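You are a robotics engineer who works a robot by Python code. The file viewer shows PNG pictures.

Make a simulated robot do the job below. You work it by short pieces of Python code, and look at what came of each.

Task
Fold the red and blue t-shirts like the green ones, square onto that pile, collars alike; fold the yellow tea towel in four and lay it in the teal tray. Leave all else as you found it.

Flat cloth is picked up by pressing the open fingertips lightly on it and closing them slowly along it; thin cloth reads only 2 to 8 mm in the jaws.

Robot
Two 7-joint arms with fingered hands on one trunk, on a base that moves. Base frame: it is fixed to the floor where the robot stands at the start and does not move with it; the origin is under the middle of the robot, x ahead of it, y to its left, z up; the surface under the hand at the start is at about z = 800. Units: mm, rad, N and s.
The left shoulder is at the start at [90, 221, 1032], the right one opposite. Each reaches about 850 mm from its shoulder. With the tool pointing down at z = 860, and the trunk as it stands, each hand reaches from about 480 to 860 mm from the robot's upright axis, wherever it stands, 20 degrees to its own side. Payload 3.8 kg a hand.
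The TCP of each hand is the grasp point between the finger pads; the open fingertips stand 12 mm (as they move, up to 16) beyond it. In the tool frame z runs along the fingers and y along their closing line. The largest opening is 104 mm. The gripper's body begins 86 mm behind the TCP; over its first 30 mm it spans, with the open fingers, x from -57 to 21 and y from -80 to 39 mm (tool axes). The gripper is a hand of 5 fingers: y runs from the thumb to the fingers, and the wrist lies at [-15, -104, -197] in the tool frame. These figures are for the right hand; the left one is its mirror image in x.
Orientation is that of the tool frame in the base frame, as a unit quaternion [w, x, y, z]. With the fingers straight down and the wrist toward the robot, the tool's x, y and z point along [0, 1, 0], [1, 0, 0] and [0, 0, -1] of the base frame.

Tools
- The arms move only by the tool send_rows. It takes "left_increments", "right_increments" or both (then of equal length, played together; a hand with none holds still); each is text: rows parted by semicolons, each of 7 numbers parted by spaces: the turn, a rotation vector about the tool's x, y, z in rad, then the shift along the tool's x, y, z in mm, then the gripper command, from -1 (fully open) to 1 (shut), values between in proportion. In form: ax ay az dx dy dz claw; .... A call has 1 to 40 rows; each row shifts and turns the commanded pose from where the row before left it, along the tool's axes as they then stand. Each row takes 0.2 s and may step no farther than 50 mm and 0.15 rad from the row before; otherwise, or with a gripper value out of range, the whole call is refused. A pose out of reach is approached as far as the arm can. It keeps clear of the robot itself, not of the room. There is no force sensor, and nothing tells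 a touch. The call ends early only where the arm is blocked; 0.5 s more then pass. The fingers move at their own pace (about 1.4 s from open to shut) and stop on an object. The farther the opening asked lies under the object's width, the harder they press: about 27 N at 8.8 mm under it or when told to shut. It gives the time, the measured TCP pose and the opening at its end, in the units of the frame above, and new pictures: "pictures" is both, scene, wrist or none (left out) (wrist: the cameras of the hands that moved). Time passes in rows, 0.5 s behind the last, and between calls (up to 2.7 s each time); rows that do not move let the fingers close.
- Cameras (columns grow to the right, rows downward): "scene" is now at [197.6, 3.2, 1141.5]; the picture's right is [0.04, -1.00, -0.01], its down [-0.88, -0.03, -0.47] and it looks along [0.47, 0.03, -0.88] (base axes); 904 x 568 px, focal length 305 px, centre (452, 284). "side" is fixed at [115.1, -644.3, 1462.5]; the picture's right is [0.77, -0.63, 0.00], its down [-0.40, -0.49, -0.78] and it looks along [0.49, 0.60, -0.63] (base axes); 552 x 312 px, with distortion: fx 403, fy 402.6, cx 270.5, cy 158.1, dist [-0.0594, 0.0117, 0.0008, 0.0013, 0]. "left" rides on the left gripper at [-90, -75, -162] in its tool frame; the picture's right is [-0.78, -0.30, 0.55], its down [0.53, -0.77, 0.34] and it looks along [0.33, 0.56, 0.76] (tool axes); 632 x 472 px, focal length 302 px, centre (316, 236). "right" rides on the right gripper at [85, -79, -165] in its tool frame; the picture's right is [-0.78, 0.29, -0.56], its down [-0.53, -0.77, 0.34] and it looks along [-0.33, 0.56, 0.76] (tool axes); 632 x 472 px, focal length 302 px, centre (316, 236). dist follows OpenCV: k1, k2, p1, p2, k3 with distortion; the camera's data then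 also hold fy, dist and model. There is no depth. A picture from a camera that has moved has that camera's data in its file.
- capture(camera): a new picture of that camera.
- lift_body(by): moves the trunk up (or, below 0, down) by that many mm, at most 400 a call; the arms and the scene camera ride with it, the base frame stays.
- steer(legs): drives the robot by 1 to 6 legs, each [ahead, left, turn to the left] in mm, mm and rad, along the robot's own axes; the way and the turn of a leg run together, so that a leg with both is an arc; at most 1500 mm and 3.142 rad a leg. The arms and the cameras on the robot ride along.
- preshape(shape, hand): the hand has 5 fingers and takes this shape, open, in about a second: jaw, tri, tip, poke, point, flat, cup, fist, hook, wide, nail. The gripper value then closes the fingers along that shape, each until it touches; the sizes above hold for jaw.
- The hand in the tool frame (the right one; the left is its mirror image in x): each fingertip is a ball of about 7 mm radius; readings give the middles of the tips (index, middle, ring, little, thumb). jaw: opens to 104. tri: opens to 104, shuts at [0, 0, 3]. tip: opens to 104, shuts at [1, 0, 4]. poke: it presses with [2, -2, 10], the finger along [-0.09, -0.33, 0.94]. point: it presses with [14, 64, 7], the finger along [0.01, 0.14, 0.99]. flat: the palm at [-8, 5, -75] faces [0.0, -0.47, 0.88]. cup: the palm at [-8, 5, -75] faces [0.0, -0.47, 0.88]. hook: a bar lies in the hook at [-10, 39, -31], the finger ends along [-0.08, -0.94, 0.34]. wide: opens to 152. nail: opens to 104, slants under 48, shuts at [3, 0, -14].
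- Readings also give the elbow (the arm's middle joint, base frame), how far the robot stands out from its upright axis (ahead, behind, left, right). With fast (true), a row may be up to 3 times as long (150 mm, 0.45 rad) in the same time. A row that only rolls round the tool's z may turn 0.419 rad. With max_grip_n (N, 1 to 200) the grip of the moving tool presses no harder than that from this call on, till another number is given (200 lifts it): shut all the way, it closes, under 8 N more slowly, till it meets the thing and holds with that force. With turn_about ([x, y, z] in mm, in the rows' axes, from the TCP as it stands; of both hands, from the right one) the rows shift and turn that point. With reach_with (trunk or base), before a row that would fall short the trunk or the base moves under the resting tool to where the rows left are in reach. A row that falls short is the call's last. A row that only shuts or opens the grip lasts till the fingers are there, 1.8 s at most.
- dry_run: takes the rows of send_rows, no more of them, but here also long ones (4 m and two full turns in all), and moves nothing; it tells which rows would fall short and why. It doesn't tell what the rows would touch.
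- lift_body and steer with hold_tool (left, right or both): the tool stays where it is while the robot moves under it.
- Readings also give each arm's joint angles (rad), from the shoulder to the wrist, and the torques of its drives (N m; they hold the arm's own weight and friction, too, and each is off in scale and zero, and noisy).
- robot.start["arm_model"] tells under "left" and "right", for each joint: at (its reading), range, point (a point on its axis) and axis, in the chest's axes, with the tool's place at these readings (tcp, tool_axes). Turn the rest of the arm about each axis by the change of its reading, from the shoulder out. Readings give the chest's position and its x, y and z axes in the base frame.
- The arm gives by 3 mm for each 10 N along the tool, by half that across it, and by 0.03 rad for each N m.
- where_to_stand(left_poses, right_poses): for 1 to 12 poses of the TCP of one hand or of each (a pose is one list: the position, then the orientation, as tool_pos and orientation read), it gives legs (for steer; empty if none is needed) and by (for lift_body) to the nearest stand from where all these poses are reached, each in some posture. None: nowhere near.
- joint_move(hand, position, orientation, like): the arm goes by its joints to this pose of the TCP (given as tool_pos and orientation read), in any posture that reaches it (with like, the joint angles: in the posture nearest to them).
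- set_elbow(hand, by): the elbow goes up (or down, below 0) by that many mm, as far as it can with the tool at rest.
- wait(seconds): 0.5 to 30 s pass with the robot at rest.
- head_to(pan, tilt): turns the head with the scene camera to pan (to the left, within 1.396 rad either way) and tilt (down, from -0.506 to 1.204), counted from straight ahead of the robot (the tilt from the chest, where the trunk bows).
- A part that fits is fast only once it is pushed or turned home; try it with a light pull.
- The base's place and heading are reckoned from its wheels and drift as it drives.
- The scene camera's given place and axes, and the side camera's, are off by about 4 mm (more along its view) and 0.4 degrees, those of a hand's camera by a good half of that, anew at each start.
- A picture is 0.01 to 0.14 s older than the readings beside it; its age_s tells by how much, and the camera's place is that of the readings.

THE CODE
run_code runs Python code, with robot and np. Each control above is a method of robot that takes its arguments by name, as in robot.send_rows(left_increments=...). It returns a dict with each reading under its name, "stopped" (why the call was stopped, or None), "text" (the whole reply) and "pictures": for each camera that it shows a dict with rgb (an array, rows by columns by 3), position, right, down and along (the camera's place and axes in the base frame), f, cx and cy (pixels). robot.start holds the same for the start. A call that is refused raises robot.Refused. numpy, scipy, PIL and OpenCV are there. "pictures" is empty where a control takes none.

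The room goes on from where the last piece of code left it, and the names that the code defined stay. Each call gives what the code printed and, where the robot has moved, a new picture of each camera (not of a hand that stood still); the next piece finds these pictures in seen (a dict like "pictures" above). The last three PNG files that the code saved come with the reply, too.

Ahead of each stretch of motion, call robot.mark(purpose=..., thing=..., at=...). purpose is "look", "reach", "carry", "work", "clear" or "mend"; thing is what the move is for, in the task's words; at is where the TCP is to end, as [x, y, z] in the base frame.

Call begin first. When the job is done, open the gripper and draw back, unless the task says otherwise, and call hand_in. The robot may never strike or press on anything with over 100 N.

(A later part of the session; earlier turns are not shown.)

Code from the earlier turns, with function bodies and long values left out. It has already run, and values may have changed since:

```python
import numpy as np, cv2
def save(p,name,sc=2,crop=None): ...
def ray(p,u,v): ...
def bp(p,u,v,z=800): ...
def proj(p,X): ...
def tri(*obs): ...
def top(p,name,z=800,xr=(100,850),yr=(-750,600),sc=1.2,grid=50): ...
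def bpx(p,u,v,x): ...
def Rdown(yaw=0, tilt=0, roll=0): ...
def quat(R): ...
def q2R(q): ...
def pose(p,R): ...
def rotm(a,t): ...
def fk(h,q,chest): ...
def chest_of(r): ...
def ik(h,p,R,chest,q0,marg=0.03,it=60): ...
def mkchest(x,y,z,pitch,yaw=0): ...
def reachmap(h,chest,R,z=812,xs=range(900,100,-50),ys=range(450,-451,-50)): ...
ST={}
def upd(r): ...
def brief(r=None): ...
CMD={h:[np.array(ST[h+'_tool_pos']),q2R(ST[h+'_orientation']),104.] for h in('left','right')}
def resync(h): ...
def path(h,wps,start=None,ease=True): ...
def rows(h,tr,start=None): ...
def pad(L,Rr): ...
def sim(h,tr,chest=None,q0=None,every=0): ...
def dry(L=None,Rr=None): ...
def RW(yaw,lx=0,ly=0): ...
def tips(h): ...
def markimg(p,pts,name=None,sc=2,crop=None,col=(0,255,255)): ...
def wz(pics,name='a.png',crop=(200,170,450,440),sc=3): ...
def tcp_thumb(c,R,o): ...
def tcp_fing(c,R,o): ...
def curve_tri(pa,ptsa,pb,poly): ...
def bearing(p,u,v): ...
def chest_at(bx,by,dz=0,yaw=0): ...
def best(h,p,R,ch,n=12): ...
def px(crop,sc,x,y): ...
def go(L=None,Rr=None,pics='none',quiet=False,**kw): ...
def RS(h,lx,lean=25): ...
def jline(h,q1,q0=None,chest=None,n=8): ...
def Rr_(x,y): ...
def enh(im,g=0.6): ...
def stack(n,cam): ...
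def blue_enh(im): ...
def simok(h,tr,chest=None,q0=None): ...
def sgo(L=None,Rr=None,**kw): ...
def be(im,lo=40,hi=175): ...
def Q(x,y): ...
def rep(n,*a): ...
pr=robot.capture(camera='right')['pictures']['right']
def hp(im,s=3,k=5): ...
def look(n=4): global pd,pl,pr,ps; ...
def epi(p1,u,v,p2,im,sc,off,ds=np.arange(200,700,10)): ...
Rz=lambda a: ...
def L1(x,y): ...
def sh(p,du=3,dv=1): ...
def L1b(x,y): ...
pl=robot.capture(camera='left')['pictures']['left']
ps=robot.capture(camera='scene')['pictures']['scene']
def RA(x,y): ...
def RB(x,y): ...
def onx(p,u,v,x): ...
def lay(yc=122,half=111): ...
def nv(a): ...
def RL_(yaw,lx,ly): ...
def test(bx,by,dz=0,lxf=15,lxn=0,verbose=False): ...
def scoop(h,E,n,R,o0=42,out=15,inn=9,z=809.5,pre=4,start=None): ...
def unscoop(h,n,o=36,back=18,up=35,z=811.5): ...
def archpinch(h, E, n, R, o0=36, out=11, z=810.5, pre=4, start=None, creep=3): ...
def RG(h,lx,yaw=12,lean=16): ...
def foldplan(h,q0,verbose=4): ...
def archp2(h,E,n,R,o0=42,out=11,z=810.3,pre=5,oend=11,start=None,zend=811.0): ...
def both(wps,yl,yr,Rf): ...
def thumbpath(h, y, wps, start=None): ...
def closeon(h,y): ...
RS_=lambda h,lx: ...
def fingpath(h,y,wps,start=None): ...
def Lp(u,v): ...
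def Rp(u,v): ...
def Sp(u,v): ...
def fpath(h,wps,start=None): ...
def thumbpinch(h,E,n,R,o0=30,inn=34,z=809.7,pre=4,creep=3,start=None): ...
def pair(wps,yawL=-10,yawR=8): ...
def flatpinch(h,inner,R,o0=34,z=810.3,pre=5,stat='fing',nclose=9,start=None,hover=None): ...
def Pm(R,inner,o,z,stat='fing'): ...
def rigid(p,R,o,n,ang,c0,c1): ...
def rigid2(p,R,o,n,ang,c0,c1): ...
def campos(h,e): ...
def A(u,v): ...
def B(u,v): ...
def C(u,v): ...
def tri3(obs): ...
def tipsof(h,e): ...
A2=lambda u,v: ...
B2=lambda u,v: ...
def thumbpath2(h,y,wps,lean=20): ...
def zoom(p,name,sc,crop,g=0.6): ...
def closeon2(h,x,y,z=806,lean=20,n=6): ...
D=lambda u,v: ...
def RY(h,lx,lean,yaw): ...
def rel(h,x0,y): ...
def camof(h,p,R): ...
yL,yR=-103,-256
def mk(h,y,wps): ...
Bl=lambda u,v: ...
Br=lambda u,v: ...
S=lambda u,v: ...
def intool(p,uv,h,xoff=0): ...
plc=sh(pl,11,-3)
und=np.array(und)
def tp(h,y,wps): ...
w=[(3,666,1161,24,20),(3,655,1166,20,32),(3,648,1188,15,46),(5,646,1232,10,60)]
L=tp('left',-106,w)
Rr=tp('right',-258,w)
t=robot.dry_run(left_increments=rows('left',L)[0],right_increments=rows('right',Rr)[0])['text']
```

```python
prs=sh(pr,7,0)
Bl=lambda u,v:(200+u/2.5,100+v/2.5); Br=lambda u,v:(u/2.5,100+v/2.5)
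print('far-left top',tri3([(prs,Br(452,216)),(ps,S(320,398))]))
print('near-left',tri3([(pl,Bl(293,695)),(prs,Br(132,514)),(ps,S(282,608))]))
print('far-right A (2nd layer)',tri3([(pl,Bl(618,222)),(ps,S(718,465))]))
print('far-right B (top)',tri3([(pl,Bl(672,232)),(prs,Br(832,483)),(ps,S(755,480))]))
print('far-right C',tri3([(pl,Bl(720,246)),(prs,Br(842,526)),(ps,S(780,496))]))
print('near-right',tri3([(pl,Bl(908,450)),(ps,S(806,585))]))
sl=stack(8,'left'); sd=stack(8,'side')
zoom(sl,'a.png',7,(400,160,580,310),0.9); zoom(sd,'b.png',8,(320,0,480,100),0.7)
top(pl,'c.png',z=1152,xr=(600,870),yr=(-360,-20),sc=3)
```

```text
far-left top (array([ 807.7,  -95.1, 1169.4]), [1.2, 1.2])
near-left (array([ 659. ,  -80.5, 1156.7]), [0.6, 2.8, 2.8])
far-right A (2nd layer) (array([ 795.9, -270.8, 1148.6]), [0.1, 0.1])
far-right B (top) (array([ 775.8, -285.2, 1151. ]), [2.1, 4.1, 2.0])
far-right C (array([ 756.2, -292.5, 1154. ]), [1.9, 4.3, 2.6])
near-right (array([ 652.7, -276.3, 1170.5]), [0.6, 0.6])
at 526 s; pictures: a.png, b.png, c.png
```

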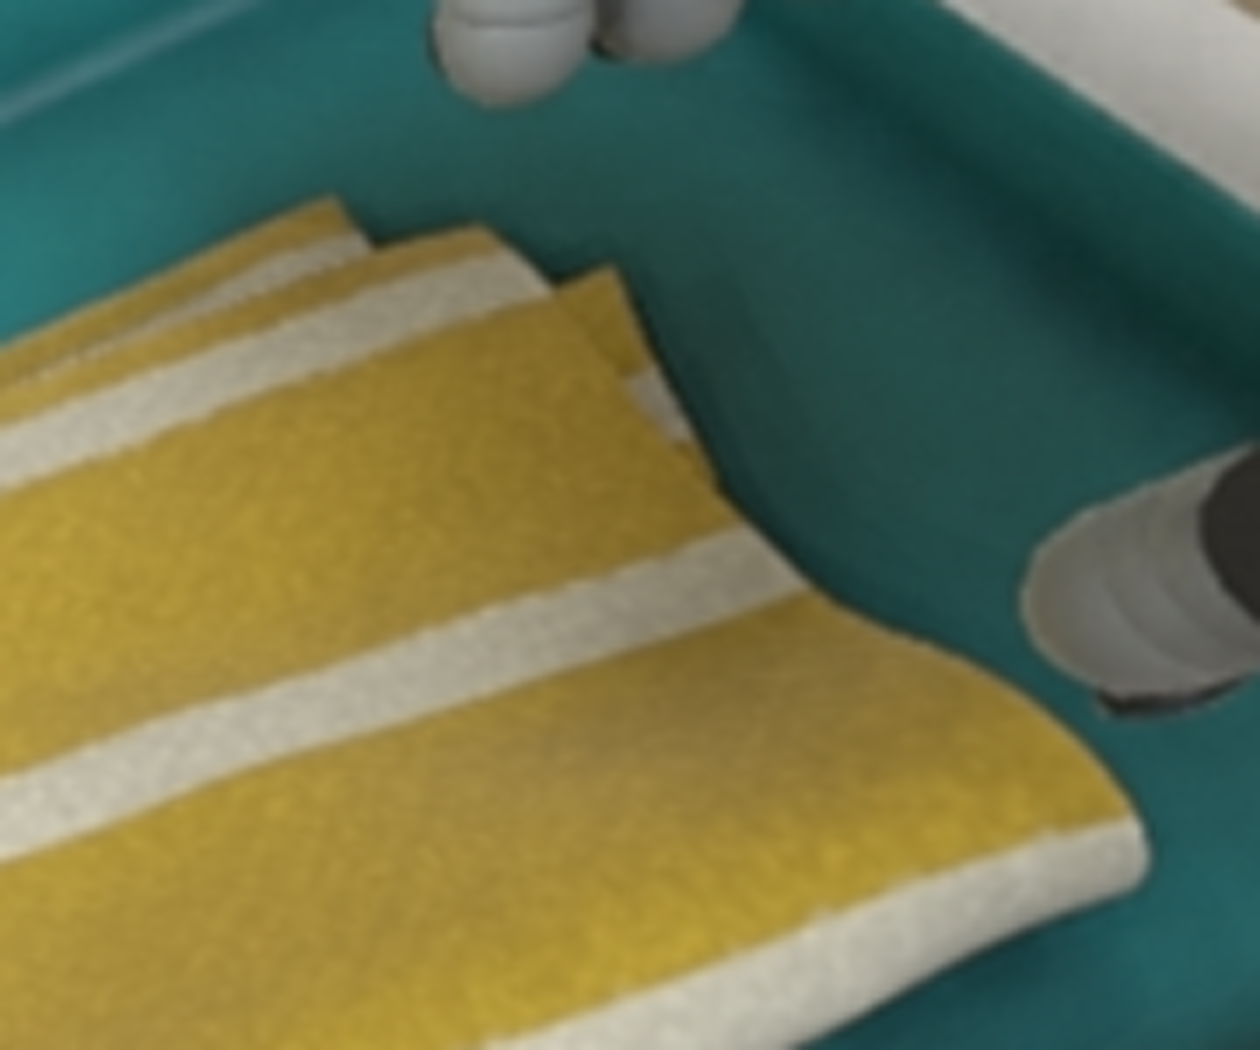

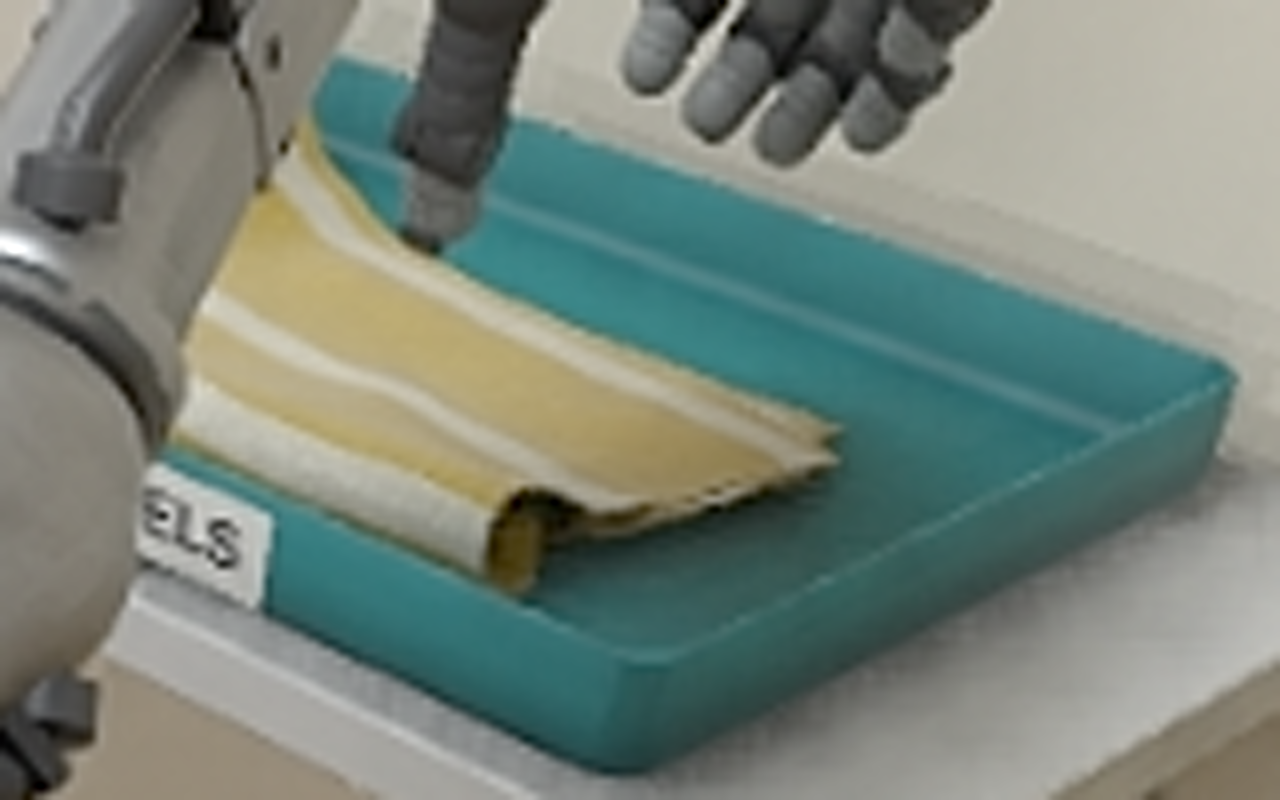

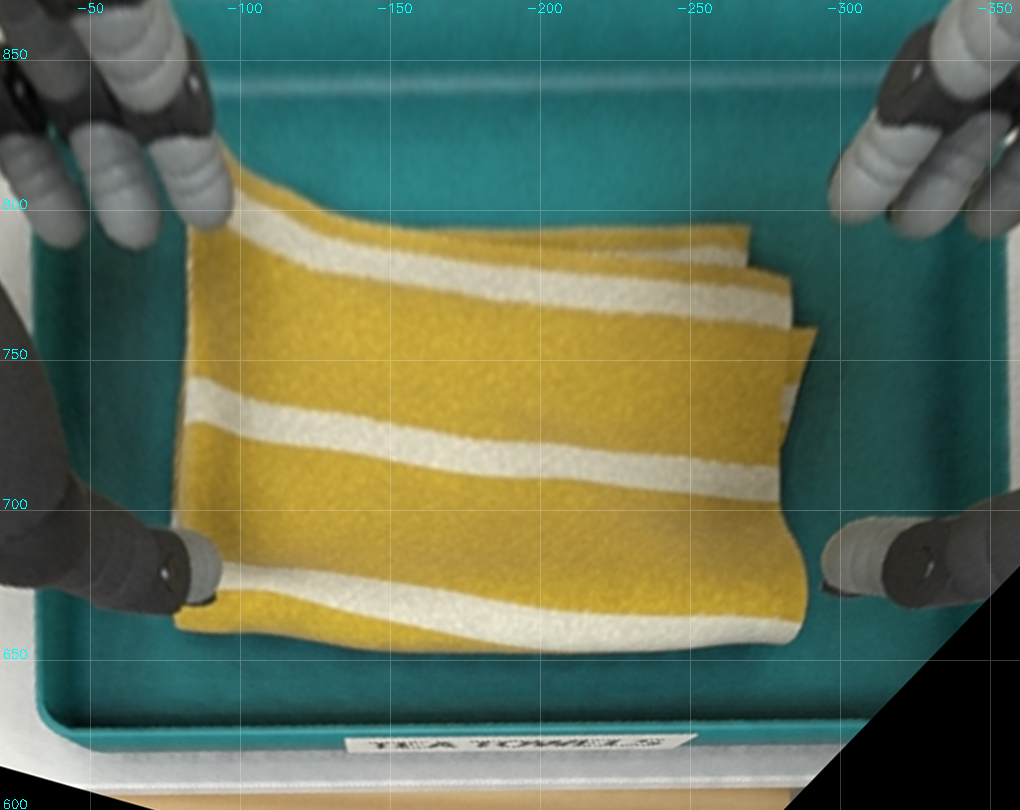

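```python
ss=stack(10,'scene'); p_=dict(ps); p_['rgb']=np.clip(ss,0,255).astype(np.uint8)
zoom(ss,'a.png',7,(500,285,665,430),0.8)
top(p_,'b.png',z=880,xr=(150,470),yr=(-500,-190),sc=3)
zoom(sd,'c.png',6,(150,235,345,312),0.8)
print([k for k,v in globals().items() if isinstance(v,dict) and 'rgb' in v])
```

```text
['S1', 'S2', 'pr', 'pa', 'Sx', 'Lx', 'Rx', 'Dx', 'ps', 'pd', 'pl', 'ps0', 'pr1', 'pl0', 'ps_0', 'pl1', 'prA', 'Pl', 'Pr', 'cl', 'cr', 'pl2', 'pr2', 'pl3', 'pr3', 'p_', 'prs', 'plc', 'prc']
at 526 s; pictures: a.png, b.png, c.png
```

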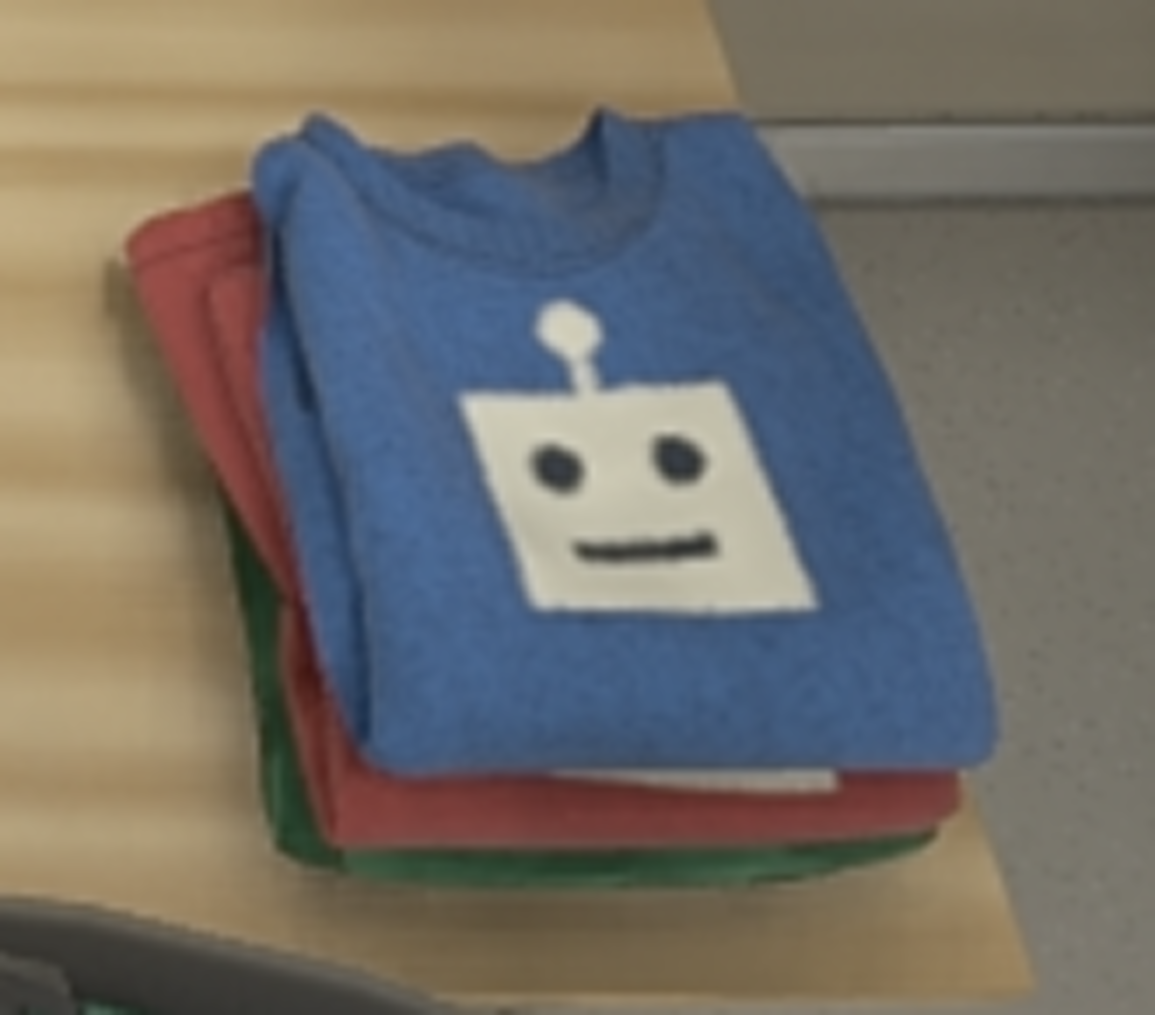

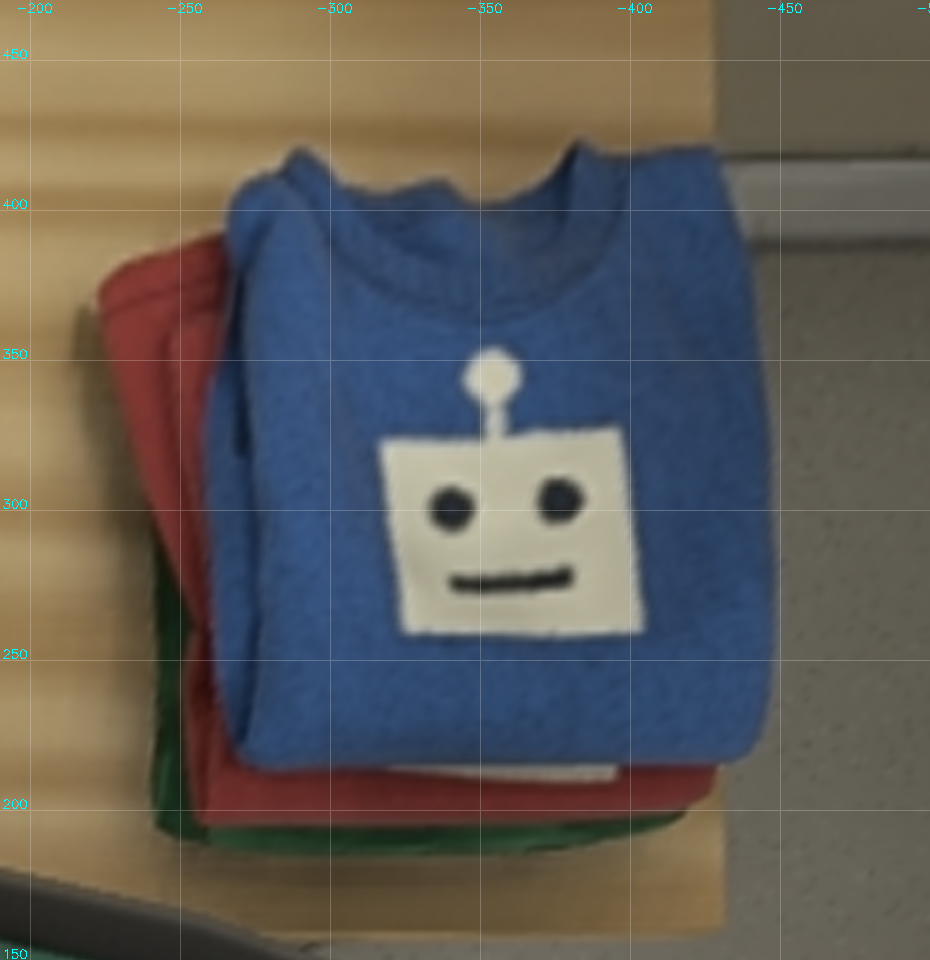

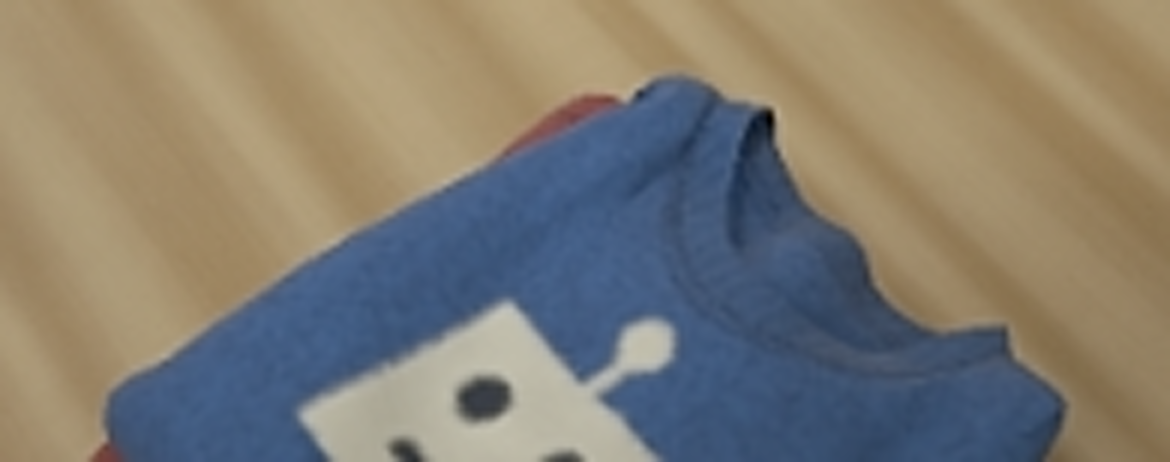

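```python
L=path('left',[(9,(505,10,1255),RS('left',18,8),104)]); Rr=path('right',[(9,(505,-265,1255),RS('right',18,8),104)])
print('camgap',min(round(np.linalg.norm(campos('left',a)-campos('right',b))) for a,b in zip(L,Rr)))
t=robot.dry_run(left_increments=rows('left',L)[0],right_increments=rows('right',Rr)[0])['text']; print(t)
assert 'every row is in reach' in t
robot.mark(purpose='clear',thing='yellow tea towel',at=[505,10,1255])
sgo(L,Rr)
look()
sd=stack(6,'side'); s0=robot.start['pictures']['side']['rgb']
save(np.vstack([s0,np.clip(sd,0,255).astype(np.uint8)]),'a.png',2.2); save(robot.start['pictures']['scene'],'b.png',1.4); save(ps,'c.png',1.4)
```

```text
camgap 87
every row is in reach
left fingertips at the last pose, as now bent (base frame): [[540.0, 4.0, 1265.0], [540.0, 20.0, 1262.0], [541.0, 37.0, 1264.0], [539.0, 53.0, 1274.0], [468.0, 10.0, 1242.0]]
right fingertips at the last pose, as now bent (base frame): [[540.0, -258.0, 1264.0], [541.0, -275.0, 1262.0], [541.0, -292.0, 1264.0], [539.0, -309.0, 1273.0], [469.0, -264.0, 1241.0]]
NOTE ["left joints allow a turn about the tool's z of: [3.84, -1.92]", "right joints allow a turn about the tool's z of: [2.094, -3.665]"]
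left at [503.4, 10.5, 1255.8] err [-1.6  0.5  0.8] rot [ 0. -0.  0.] open 103.6 tau [12.76, 2.22, 6.86, 0.94, -0.61, 0.74, -0.07]
right at [503.5, -264.6, 1255.3] err [-1.5  0.4  0.3] rot [-0.  0.  0.] open 101.4 tau [10.99, 3.8, 5.56, 1.58, -0.5, 0.53, 0.11]
at 528 s; pictures: scene, right, left, side, a.png, b.png, c.png
```

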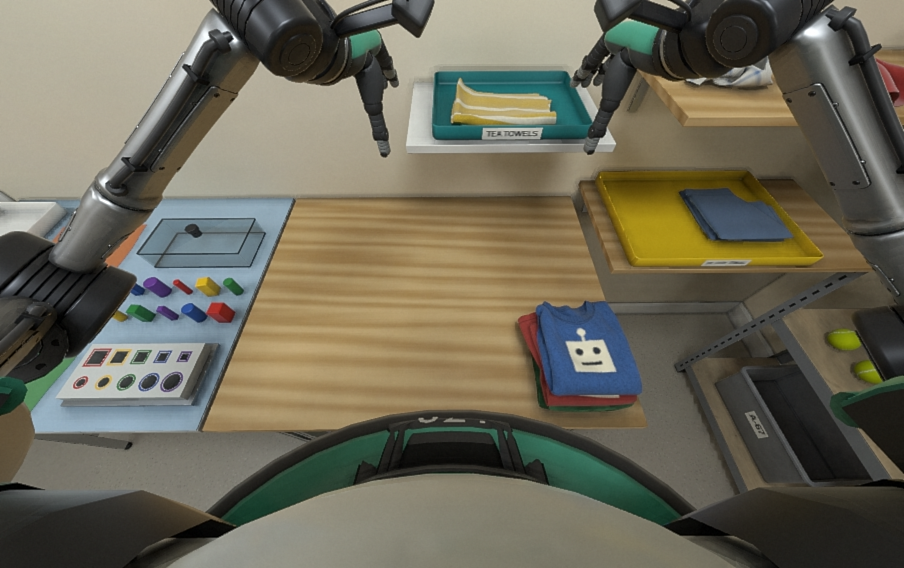

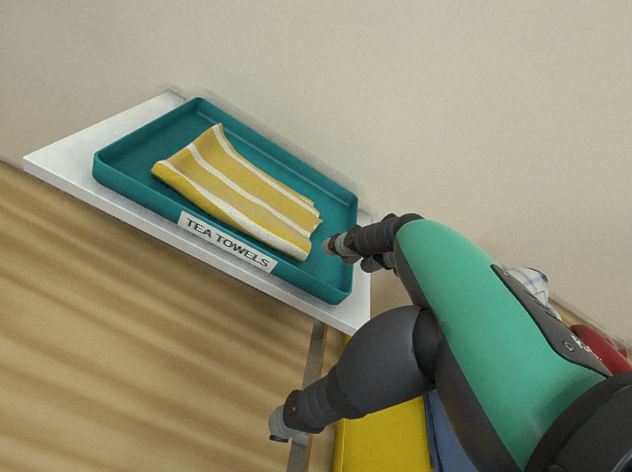

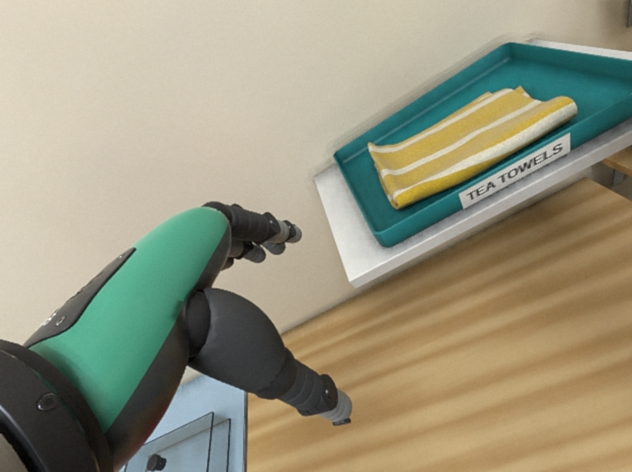

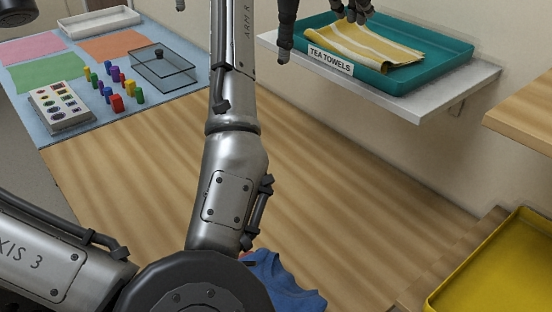

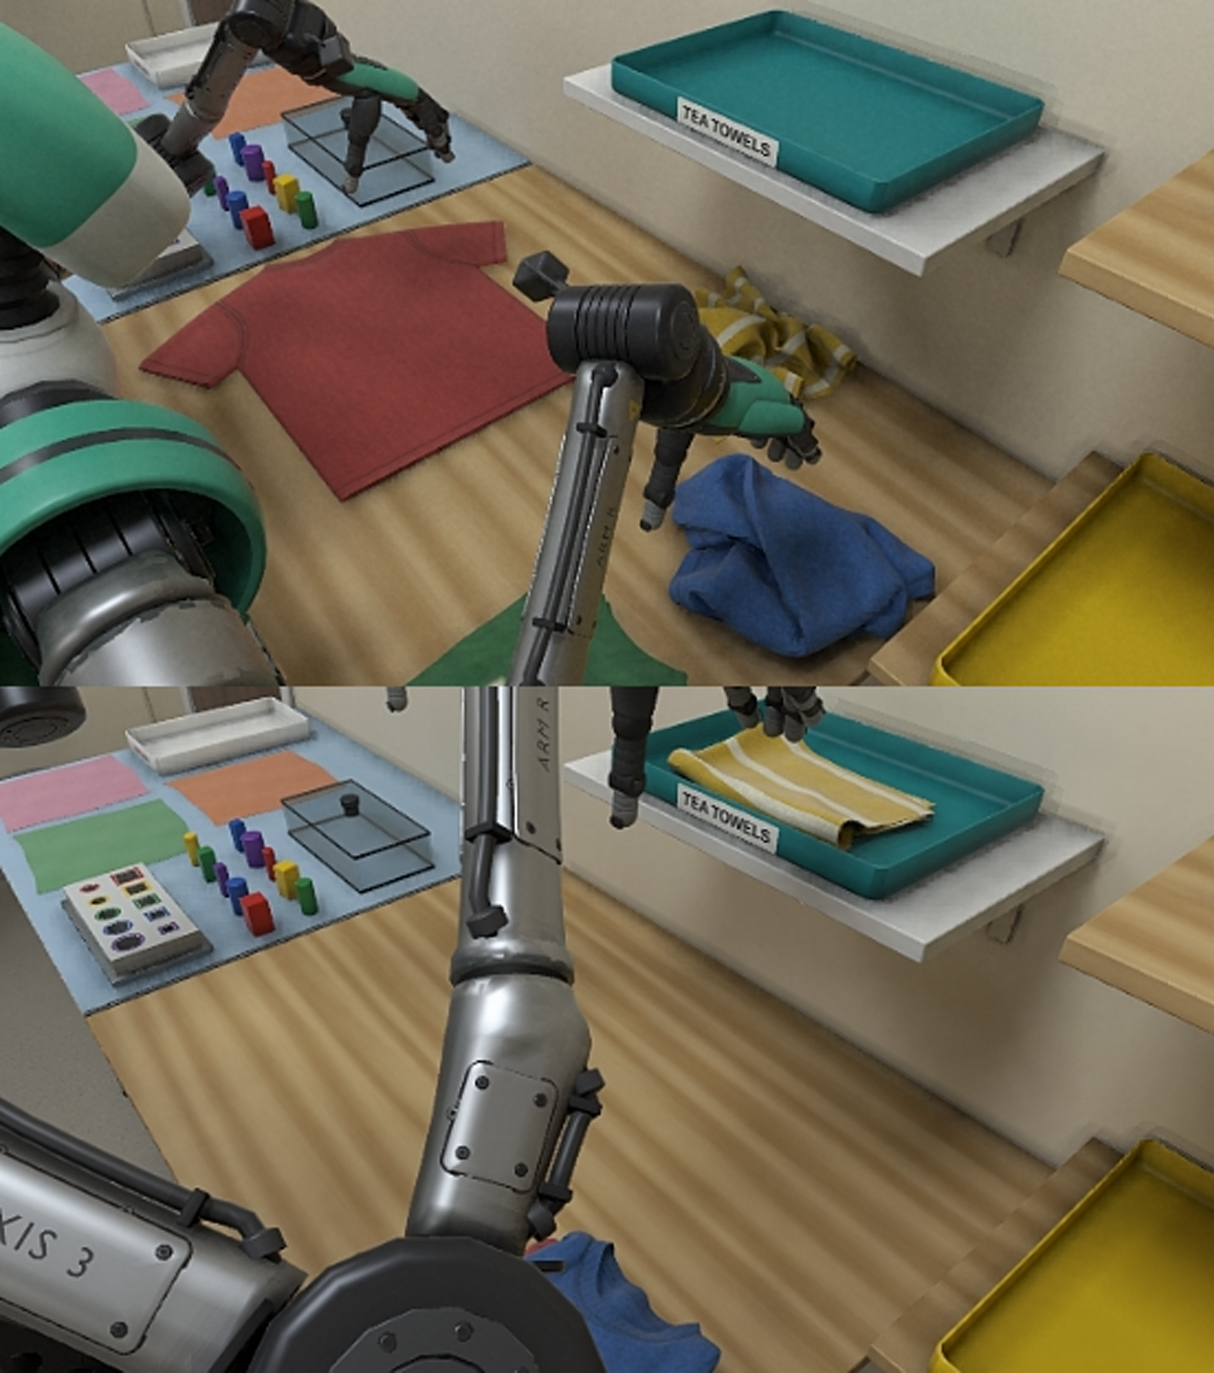

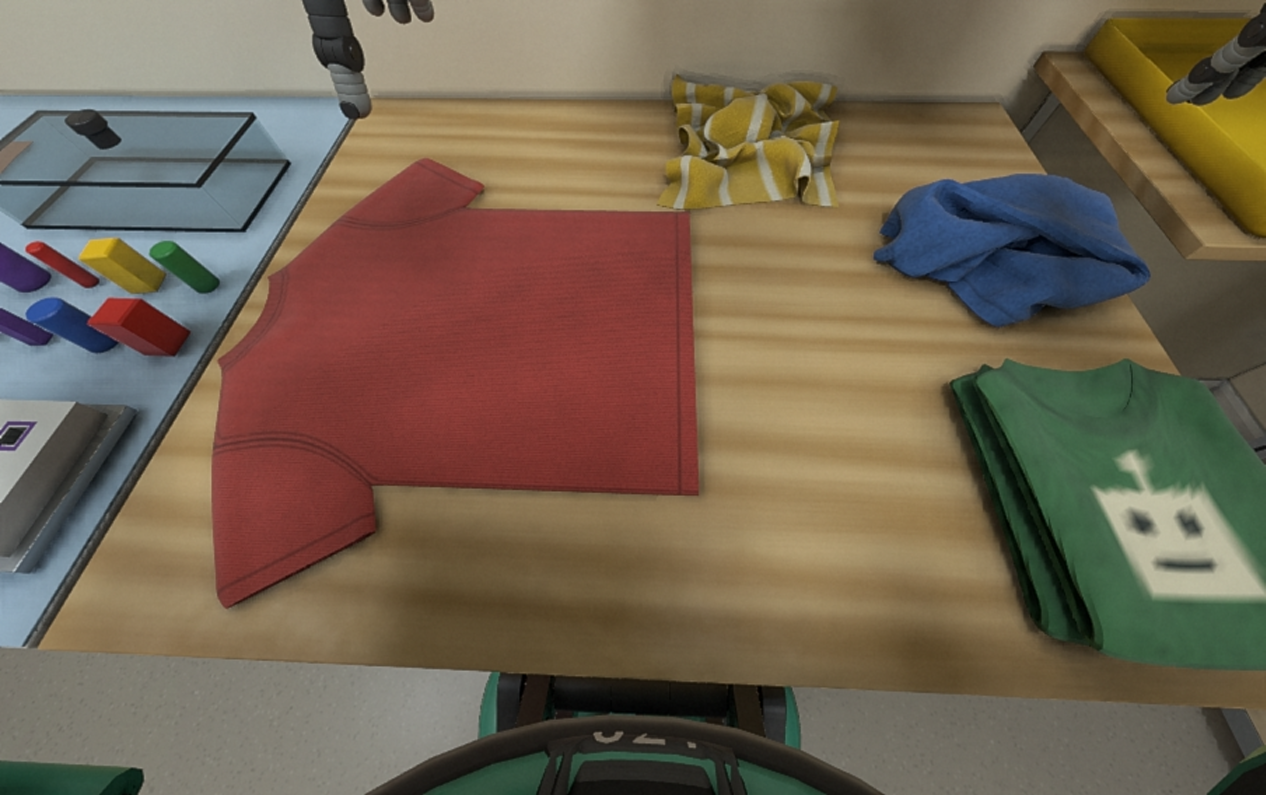

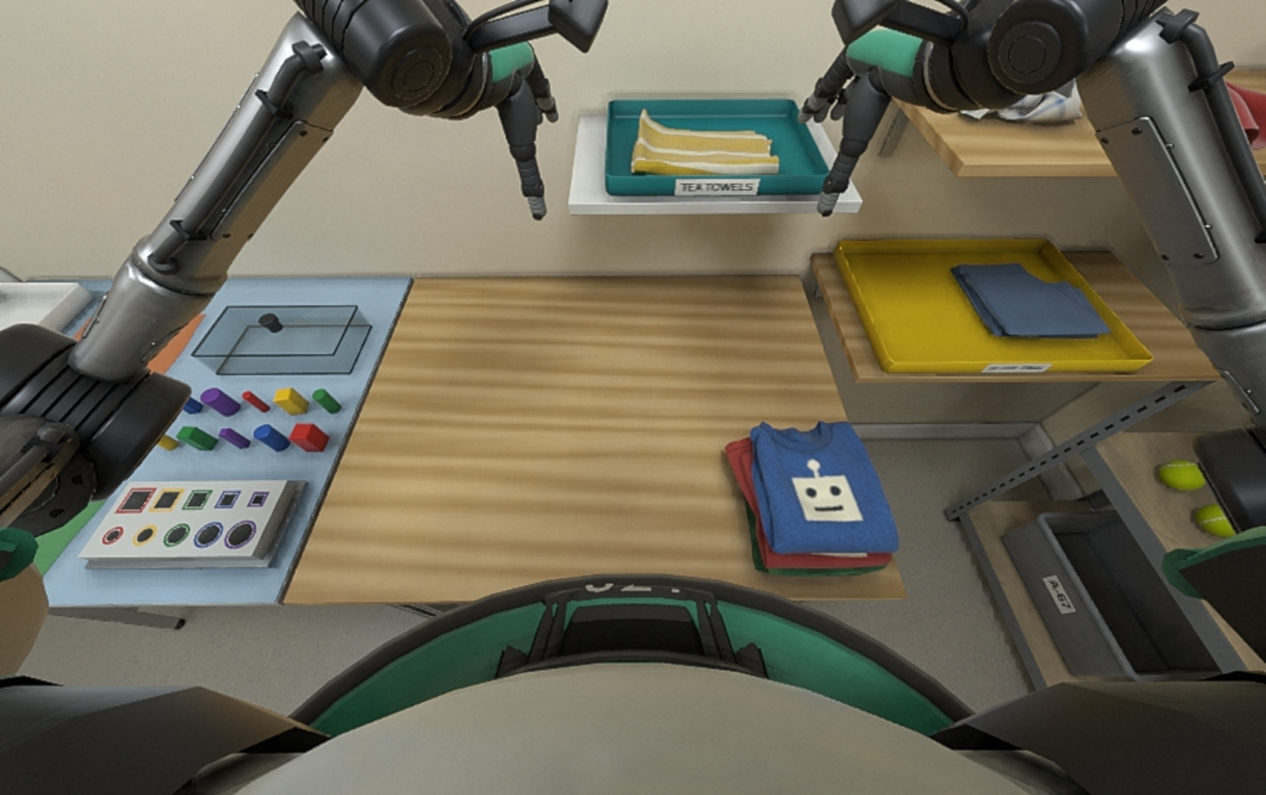

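Request:
hand_in()

```text
Handed in.
```

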